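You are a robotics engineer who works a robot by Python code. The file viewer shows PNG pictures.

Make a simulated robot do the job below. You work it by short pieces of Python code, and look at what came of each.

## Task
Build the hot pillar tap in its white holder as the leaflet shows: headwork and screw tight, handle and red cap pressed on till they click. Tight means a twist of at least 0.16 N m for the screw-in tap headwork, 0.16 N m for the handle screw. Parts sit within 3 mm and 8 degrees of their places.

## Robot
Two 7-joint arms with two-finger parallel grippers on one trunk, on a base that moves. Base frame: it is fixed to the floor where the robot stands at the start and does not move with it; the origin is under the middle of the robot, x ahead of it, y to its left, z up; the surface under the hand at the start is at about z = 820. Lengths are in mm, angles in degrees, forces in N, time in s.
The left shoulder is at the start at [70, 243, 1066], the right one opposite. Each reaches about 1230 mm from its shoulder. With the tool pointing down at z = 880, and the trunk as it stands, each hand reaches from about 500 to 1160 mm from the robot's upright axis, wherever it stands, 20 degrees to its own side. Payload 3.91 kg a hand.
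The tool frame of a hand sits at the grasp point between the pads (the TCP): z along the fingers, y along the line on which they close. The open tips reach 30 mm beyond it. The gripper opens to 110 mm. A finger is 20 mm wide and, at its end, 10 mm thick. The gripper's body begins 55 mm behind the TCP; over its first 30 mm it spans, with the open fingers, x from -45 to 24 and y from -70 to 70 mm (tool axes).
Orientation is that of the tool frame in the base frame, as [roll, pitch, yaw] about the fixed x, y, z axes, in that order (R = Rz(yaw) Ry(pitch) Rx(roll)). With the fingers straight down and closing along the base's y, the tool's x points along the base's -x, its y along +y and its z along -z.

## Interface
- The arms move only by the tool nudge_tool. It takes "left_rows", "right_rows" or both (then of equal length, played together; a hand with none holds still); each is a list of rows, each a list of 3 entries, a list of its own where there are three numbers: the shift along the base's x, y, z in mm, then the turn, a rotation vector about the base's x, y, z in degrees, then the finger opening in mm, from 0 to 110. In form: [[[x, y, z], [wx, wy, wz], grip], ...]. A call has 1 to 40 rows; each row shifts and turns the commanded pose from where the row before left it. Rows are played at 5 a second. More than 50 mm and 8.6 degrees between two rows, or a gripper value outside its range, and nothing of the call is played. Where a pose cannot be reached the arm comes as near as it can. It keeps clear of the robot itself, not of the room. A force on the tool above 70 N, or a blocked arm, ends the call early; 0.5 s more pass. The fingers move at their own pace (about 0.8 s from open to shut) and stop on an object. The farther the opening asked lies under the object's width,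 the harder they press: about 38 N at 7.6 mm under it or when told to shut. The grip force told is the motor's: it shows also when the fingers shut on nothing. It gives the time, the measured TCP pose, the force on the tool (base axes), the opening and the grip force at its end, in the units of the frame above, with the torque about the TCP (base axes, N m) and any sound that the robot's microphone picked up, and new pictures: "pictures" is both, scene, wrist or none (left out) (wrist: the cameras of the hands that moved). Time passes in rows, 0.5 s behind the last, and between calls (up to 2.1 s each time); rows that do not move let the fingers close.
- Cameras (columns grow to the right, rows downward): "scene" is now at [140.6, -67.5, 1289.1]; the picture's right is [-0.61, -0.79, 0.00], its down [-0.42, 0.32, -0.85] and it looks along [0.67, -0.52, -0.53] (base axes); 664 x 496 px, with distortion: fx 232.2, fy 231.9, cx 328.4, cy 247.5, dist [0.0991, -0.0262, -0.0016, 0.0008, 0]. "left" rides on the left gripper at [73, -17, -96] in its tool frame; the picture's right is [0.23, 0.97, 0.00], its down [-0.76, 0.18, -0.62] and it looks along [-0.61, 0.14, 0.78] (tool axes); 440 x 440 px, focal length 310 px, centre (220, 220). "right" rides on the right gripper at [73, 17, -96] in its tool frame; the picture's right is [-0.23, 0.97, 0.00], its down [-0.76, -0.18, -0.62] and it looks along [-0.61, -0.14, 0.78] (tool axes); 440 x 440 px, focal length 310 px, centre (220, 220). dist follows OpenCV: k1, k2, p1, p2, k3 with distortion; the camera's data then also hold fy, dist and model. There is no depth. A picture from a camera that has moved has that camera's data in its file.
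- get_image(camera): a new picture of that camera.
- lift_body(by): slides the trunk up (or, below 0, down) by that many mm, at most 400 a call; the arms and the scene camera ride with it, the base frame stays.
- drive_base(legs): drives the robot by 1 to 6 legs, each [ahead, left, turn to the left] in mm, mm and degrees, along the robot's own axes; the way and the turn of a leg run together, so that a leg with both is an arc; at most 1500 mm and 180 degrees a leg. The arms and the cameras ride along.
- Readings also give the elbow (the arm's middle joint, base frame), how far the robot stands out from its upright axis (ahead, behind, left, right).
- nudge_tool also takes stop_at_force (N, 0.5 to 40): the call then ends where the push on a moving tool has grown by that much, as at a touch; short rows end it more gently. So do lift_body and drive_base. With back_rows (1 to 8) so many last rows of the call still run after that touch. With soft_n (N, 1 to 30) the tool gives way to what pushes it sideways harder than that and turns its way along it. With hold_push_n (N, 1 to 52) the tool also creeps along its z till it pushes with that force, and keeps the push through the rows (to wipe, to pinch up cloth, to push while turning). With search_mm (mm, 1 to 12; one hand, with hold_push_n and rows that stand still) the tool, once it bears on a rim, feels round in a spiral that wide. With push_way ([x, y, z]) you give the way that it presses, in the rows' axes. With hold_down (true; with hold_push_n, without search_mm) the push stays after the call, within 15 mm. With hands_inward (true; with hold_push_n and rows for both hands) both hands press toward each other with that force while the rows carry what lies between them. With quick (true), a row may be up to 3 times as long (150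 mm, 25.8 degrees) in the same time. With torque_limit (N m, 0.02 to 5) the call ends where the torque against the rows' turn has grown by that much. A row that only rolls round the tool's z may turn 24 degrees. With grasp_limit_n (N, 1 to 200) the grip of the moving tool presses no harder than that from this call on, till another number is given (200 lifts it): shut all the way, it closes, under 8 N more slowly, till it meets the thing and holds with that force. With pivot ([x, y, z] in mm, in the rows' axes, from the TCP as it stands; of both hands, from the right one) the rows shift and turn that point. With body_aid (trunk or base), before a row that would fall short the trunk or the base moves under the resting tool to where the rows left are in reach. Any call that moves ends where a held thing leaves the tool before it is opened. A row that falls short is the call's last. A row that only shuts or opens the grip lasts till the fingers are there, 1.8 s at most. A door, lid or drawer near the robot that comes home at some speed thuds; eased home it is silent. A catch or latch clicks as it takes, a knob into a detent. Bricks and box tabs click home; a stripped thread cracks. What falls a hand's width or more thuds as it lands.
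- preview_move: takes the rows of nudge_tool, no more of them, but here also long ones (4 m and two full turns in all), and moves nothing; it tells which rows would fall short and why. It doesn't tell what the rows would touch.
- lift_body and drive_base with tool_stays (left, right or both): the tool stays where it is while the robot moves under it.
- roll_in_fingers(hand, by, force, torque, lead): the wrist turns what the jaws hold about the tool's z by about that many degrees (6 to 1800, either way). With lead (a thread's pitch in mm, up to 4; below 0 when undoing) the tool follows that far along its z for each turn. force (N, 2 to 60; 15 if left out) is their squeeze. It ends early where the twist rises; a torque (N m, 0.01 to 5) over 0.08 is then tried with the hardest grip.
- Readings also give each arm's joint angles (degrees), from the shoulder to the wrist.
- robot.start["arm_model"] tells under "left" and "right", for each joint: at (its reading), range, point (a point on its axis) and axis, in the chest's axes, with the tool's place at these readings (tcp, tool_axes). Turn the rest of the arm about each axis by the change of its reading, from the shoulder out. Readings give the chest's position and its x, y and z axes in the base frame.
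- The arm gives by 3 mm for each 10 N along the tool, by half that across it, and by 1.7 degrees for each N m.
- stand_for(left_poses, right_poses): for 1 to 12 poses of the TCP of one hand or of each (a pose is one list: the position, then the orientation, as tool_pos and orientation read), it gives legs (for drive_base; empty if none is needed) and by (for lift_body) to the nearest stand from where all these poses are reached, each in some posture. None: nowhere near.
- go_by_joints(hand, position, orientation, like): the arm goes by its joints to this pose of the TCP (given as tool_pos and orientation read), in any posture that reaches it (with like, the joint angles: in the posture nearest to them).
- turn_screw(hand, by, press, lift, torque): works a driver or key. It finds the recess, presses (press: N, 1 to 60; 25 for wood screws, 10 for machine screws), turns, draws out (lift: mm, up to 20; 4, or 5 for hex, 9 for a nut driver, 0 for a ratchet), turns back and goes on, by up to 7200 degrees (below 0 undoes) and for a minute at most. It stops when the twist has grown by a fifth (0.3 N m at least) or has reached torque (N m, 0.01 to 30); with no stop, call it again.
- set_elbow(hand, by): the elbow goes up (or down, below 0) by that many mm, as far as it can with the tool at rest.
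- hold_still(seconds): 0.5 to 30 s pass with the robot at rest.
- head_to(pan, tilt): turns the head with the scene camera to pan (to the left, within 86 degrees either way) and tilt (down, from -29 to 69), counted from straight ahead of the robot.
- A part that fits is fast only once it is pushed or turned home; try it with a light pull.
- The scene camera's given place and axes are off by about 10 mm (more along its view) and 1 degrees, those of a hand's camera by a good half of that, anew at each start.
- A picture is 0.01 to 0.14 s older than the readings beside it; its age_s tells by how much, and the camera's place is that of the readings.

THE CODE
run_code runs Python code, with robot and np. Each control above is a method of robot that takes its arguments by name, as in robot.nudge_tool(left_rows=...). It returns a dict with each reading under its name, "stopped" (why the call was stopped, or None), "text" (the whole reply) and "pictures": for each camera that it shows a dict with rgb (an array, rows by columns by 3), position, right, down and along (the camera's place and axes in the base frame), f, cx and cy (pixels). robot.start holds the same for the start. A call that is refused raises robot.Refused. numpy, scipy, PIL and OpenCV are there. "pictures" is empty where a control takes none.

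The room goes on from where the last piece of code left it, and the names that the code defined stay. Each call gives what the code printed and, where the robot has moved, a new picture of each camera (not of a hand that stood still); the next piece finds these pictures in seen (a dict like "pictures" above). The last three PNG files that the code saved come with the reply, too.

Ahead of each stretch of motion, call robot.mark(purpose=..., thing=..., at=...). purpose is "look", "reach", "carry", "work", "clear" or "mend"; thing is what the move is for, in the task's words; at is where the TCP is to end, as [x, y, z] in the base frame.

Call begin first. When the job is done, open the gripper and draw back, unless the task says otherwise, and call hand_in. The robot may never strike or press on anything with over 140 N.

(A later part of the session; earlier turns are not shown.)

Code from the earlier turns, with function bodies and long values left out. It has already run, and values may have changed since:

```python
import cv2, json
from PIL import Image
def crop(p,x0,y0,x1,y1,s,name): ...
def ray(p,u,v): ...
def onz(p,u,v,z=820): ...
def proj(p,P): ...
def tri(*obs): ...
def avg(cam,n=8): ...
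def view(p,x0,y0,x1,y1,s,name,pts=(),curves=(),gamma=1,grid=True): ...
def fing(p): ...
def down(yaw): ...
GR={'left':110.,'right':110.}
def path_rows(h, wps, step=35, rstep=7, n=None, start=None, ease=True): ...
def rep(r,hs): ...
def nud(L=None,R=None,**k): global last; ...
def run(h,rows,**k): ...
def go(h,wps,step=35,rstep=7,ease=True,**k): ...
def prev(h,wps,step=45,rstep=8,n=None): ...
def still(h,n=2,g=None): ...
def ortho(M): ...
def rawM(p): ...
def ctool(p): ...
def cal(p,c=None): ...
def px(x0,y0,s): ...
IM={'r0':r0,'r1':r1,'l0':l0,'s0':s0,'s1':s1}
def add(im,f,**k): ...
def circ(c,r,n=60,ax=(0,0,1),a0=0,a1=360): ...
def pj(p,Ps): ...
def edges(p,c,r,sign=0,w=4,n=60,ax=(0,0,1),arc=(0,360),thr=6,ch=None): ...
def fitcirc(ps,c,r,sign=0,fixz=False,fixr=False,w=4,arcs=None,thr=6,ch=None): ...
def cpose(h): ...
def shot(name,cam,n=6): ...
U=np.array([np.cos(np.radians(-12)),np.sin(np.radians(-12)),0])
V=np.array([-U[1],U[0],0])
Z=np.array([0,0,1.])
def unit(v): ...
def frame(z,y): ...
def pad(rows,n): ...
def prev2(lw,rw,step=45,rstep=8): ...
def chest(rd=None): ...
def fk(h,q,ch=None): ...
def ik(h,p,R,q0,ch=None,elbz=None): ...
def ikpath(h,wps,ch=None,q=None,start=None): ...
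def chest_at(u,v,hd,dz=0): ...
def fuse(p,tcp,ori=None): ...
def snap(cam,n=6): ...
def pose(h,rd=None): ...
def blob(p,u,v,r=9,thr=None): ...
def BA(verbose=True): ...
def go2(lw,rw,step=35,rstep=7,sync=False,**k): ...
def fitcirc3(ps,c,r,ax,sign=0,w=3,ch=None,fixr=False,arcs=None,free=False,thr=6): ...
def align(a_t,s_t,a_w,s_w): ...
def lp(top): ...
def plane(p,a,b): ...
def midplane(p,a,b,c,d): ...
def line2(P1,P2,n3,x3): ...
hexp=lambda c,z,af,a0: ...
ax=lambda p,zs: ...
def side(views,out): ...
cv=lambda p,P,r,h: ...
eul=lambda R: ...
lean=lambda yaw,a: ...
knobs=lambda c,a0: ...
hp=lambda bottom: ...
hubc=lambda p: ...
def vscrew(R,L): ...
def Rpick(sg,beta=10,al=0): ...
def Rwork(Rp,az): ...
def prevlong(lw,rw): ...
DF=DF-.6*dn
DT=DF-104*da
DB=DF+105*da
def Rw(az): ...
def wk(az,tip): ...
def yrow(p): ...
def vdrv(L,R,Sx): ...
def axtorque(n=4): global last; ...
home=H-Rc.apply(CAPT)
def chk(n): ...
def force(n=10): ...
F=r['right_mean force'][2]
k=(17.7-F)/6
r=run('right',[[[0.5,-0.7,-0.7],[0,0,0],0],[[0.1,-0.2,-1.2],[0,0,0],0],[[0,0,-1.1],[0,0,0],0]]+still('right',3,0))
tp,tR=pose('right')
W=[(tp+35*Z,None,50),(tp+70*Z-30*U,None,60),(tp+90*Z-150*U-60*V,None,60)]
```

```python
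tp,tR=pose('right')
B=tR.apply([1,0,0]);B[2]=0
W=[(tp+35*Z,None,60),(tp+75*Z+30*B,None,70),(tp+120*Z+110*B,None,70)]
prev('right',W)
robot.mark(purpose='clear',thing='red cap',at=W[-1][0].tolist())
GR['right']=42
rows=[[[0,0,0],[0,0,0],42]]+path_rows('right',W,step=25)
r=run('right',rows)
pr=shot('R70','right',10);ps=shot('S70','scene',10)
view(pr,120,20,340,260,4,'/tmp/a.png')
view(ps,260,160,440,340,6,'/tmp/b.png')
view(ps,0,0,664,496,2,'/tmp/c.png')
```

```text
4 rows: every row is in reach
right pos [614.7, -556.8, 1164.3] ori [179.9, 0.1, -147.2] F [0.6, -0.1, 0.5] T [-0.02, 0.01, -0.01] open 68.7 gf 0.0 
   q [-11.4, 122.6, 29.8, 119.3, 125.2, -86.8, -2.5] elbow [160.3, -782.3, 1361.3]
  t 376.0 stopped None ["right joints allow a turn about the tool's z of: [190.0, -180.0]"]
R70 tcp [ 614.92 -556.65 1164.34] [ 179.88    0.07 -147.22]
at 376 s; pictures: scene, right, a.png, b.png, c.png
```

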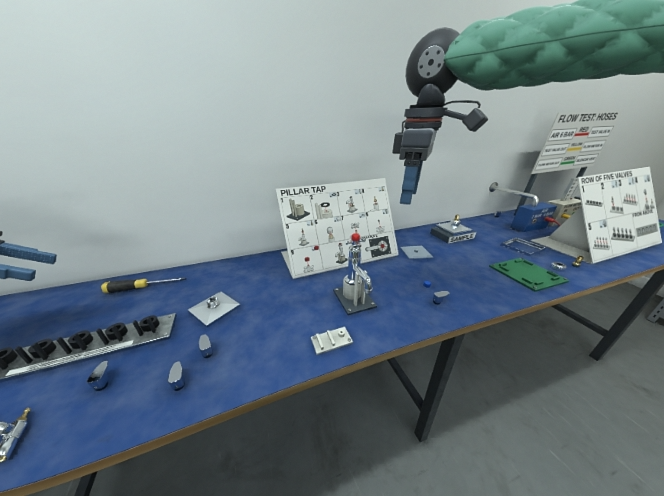

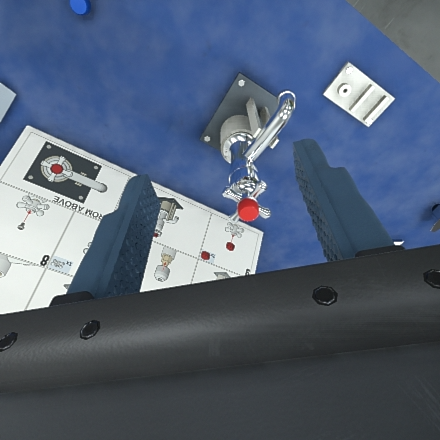

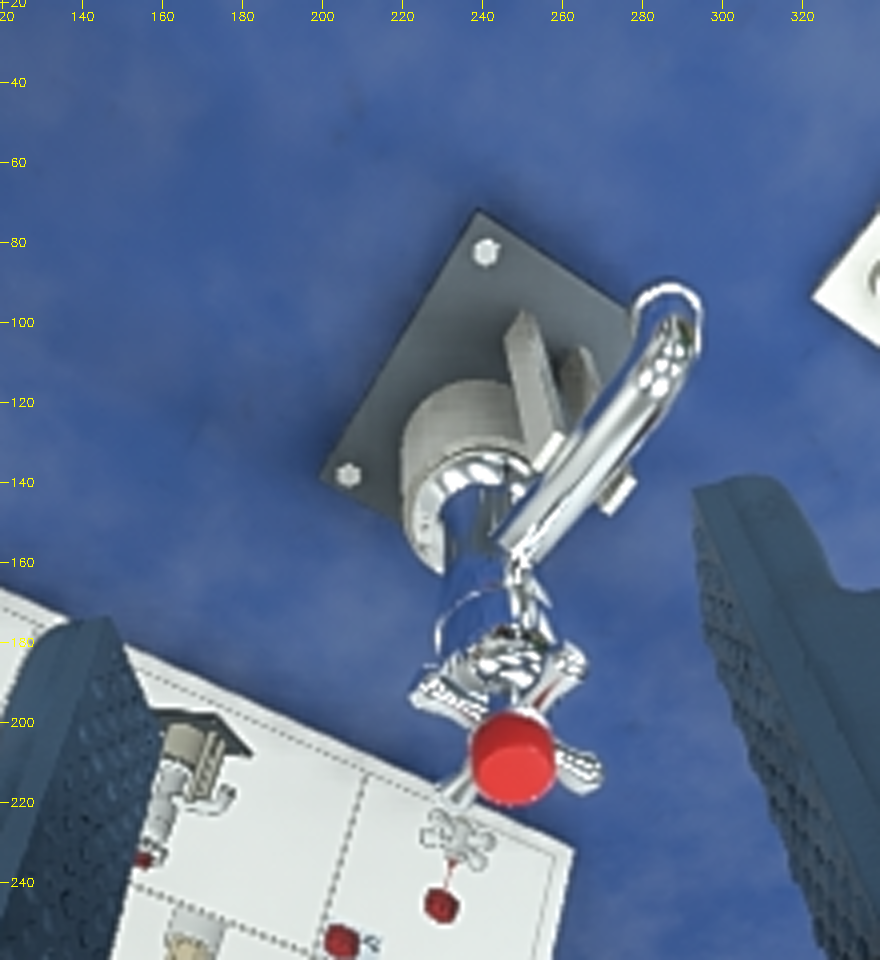

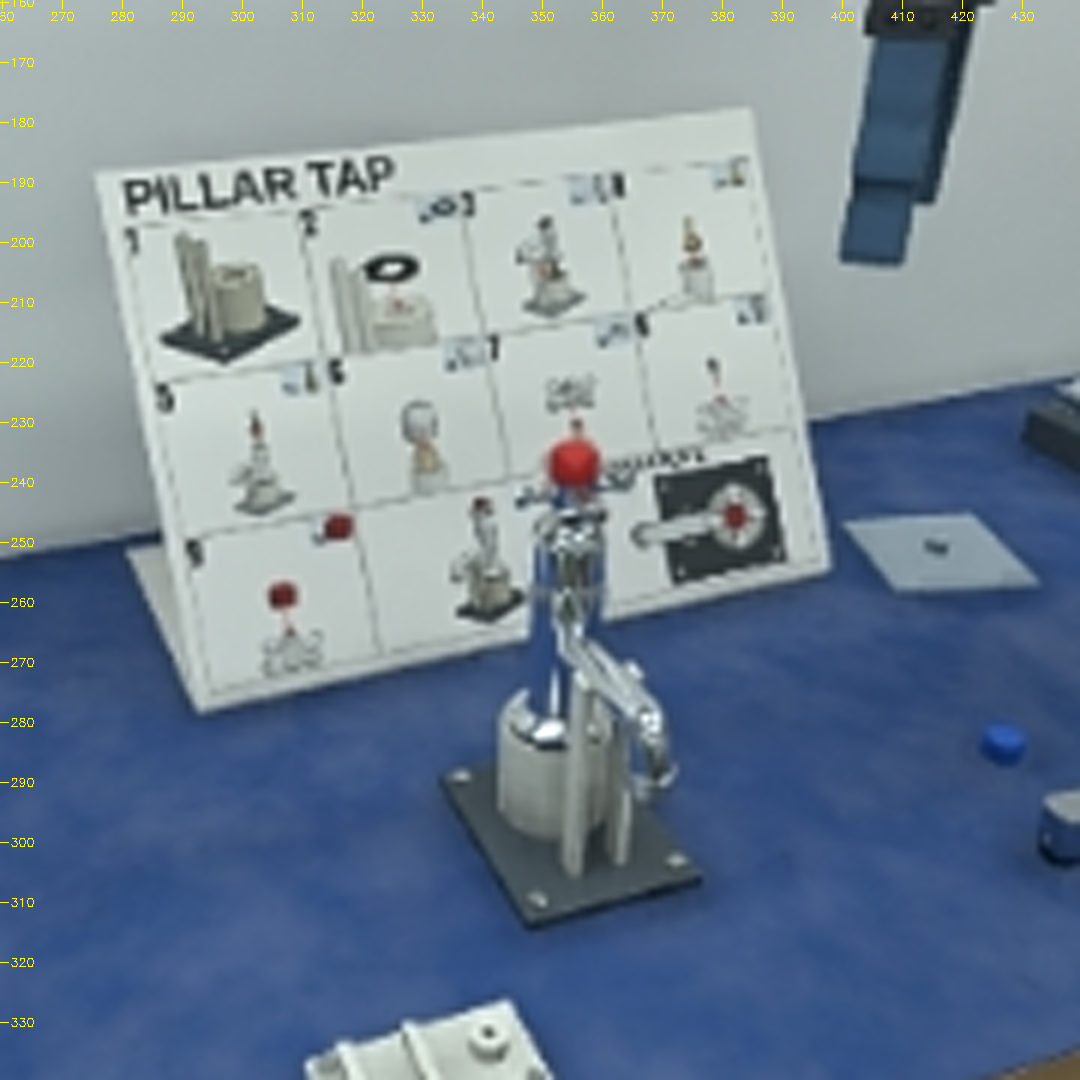

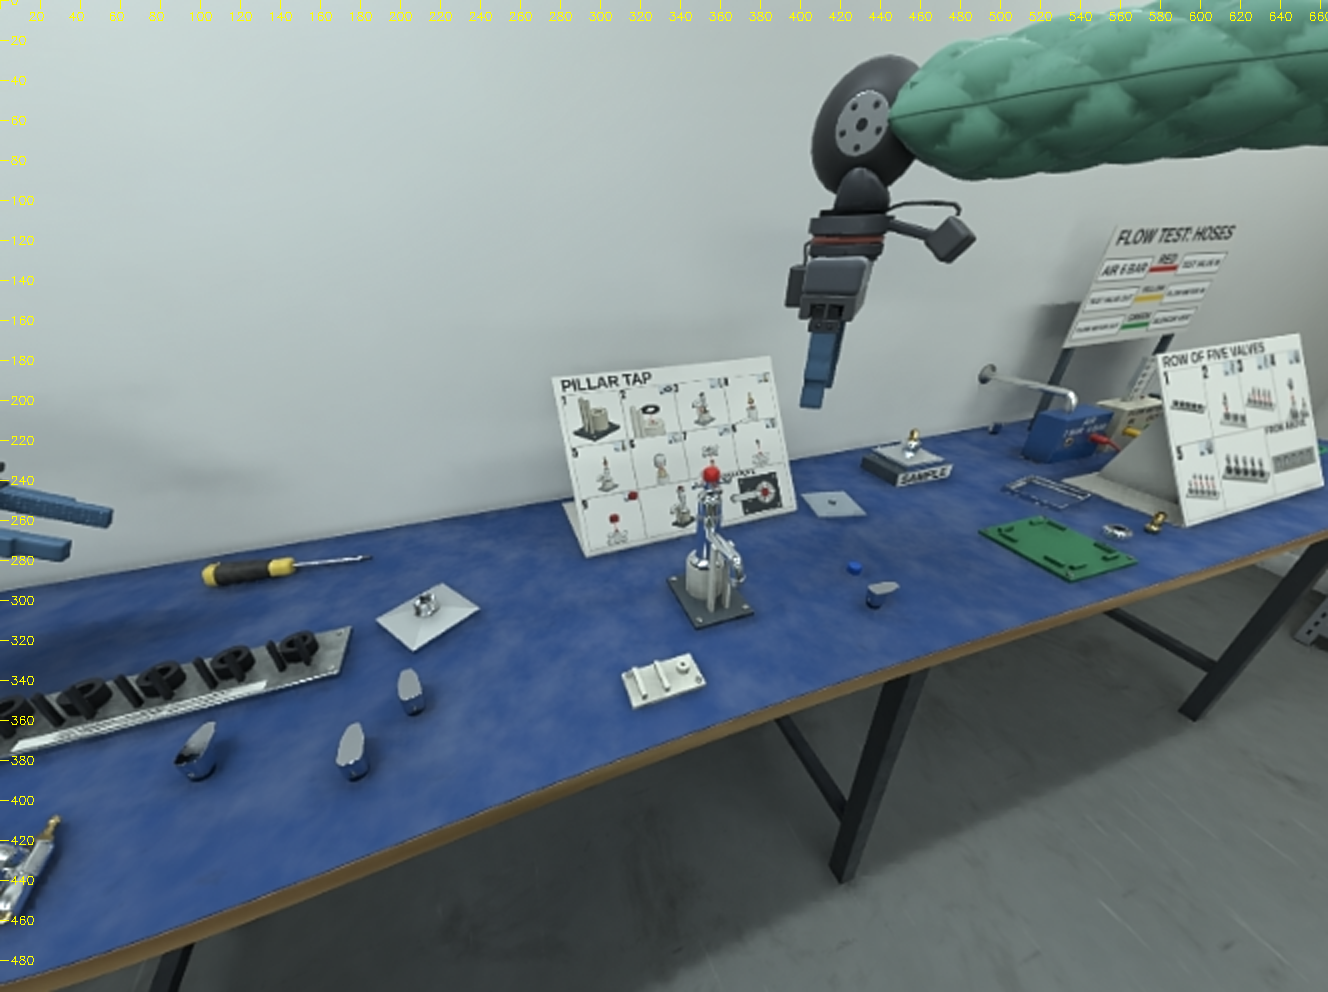

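```python
c=np.array([708.1,-494.6,1013.1])
cs=[pj(pr,circ(c,10.3,30)),pj(pr,circ(c+12*Z,9.3,30))]
try: pts=list(ax(pr,[870,900,950,1000,1025]))
except Exception as e: print(e);pts=[]
view(pr,205,100,295,230,8,'/tmp/a.png',curves=cs,pts=pts)
print([k for k in IM if k.startswith('S') or k.startswith('s')])
Image.fromarray(cv2.resize(robot.start['pictures']['scene']['rgb'],None,fx=2,fy=2,interpolation=cv2.INTER_CUBIC)).save('/tmp/b.png')
view(ps,80,255,210,310,8,'/tmp/c.png',pts=[proj(ps,DT),proj(ps,DF),proj(ps,DB)])
```

```text
['s0', 's1', 's2', 's3', 's4', 's5', 's6', 's7', 's8', 's9', 's10', 's11', 's12', 'S60', 'S70']
at 376 s; pictures: a.png, b.png, c.png
```

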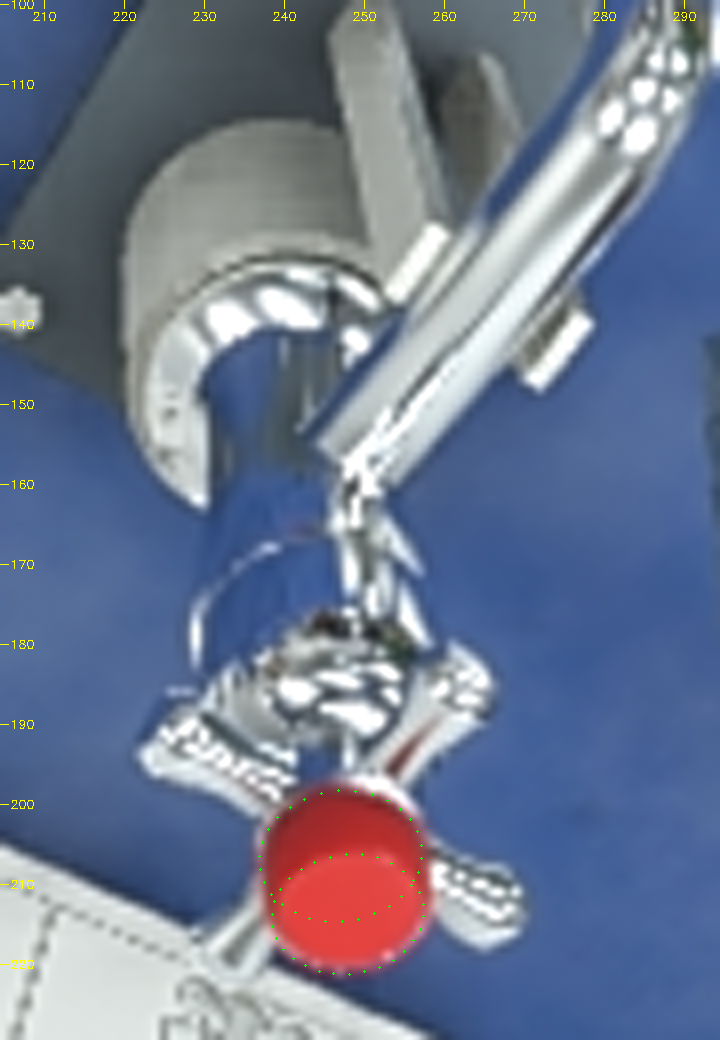

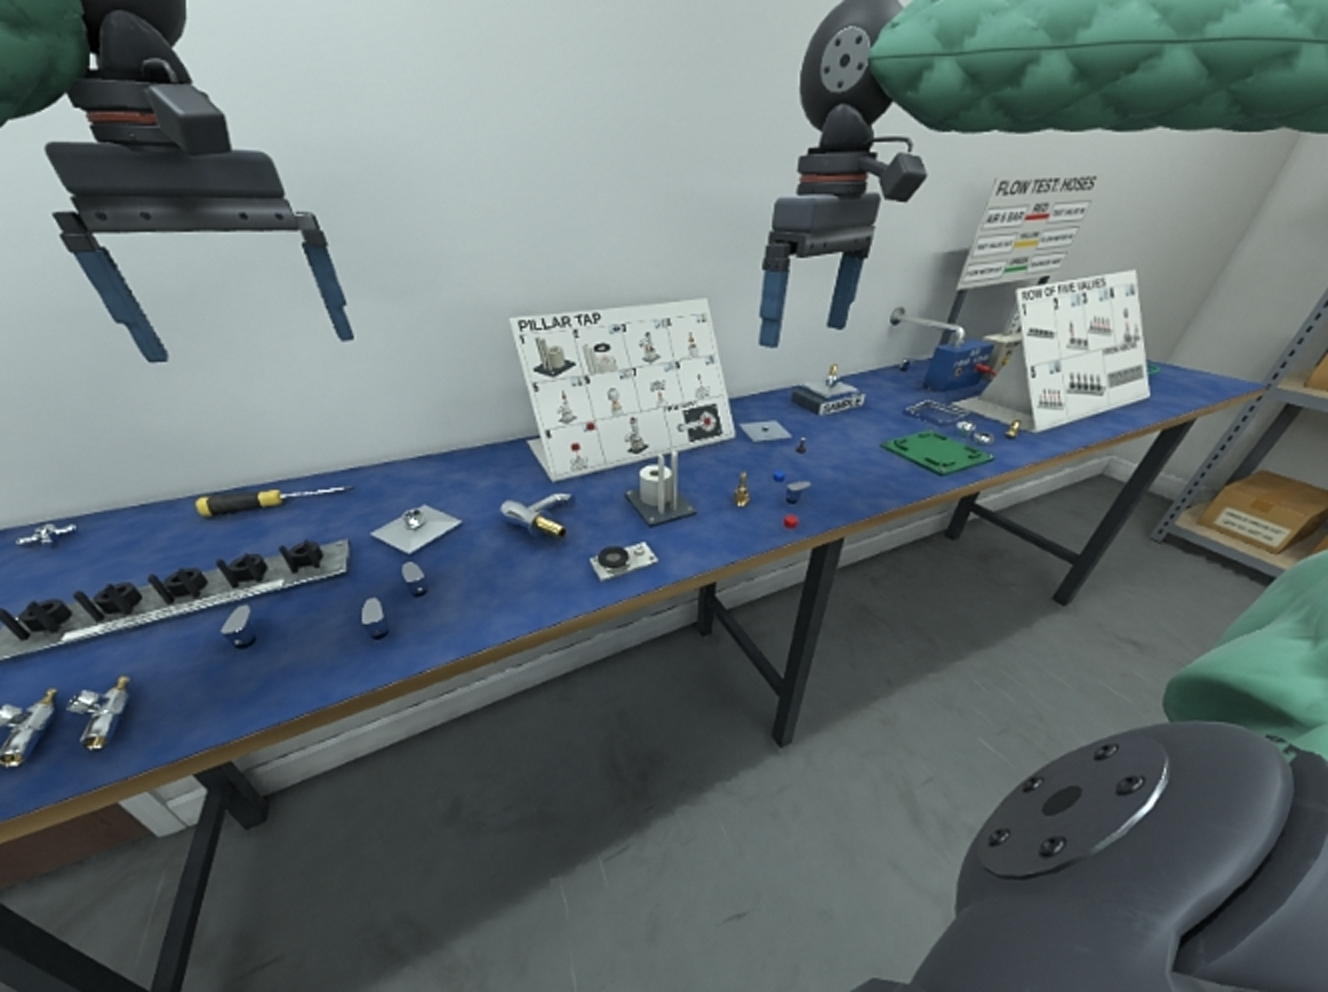

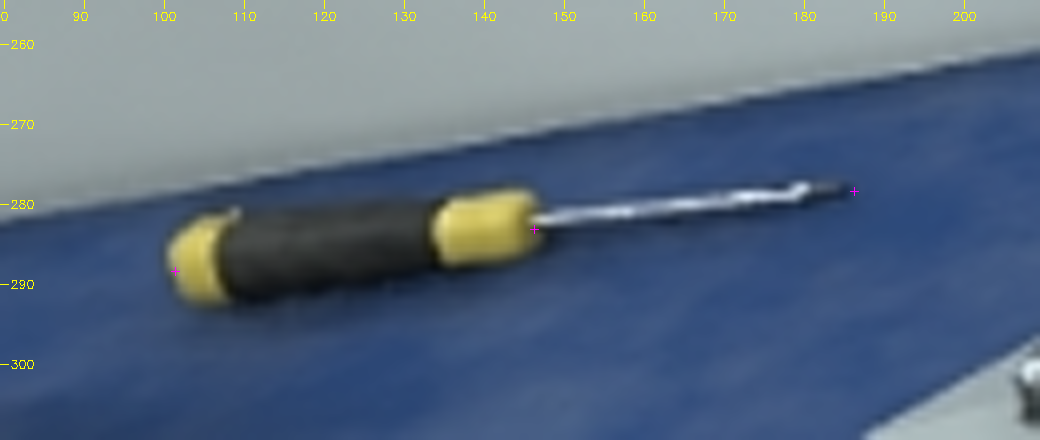

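Request:
hand_in()

```text
Handed in.
```

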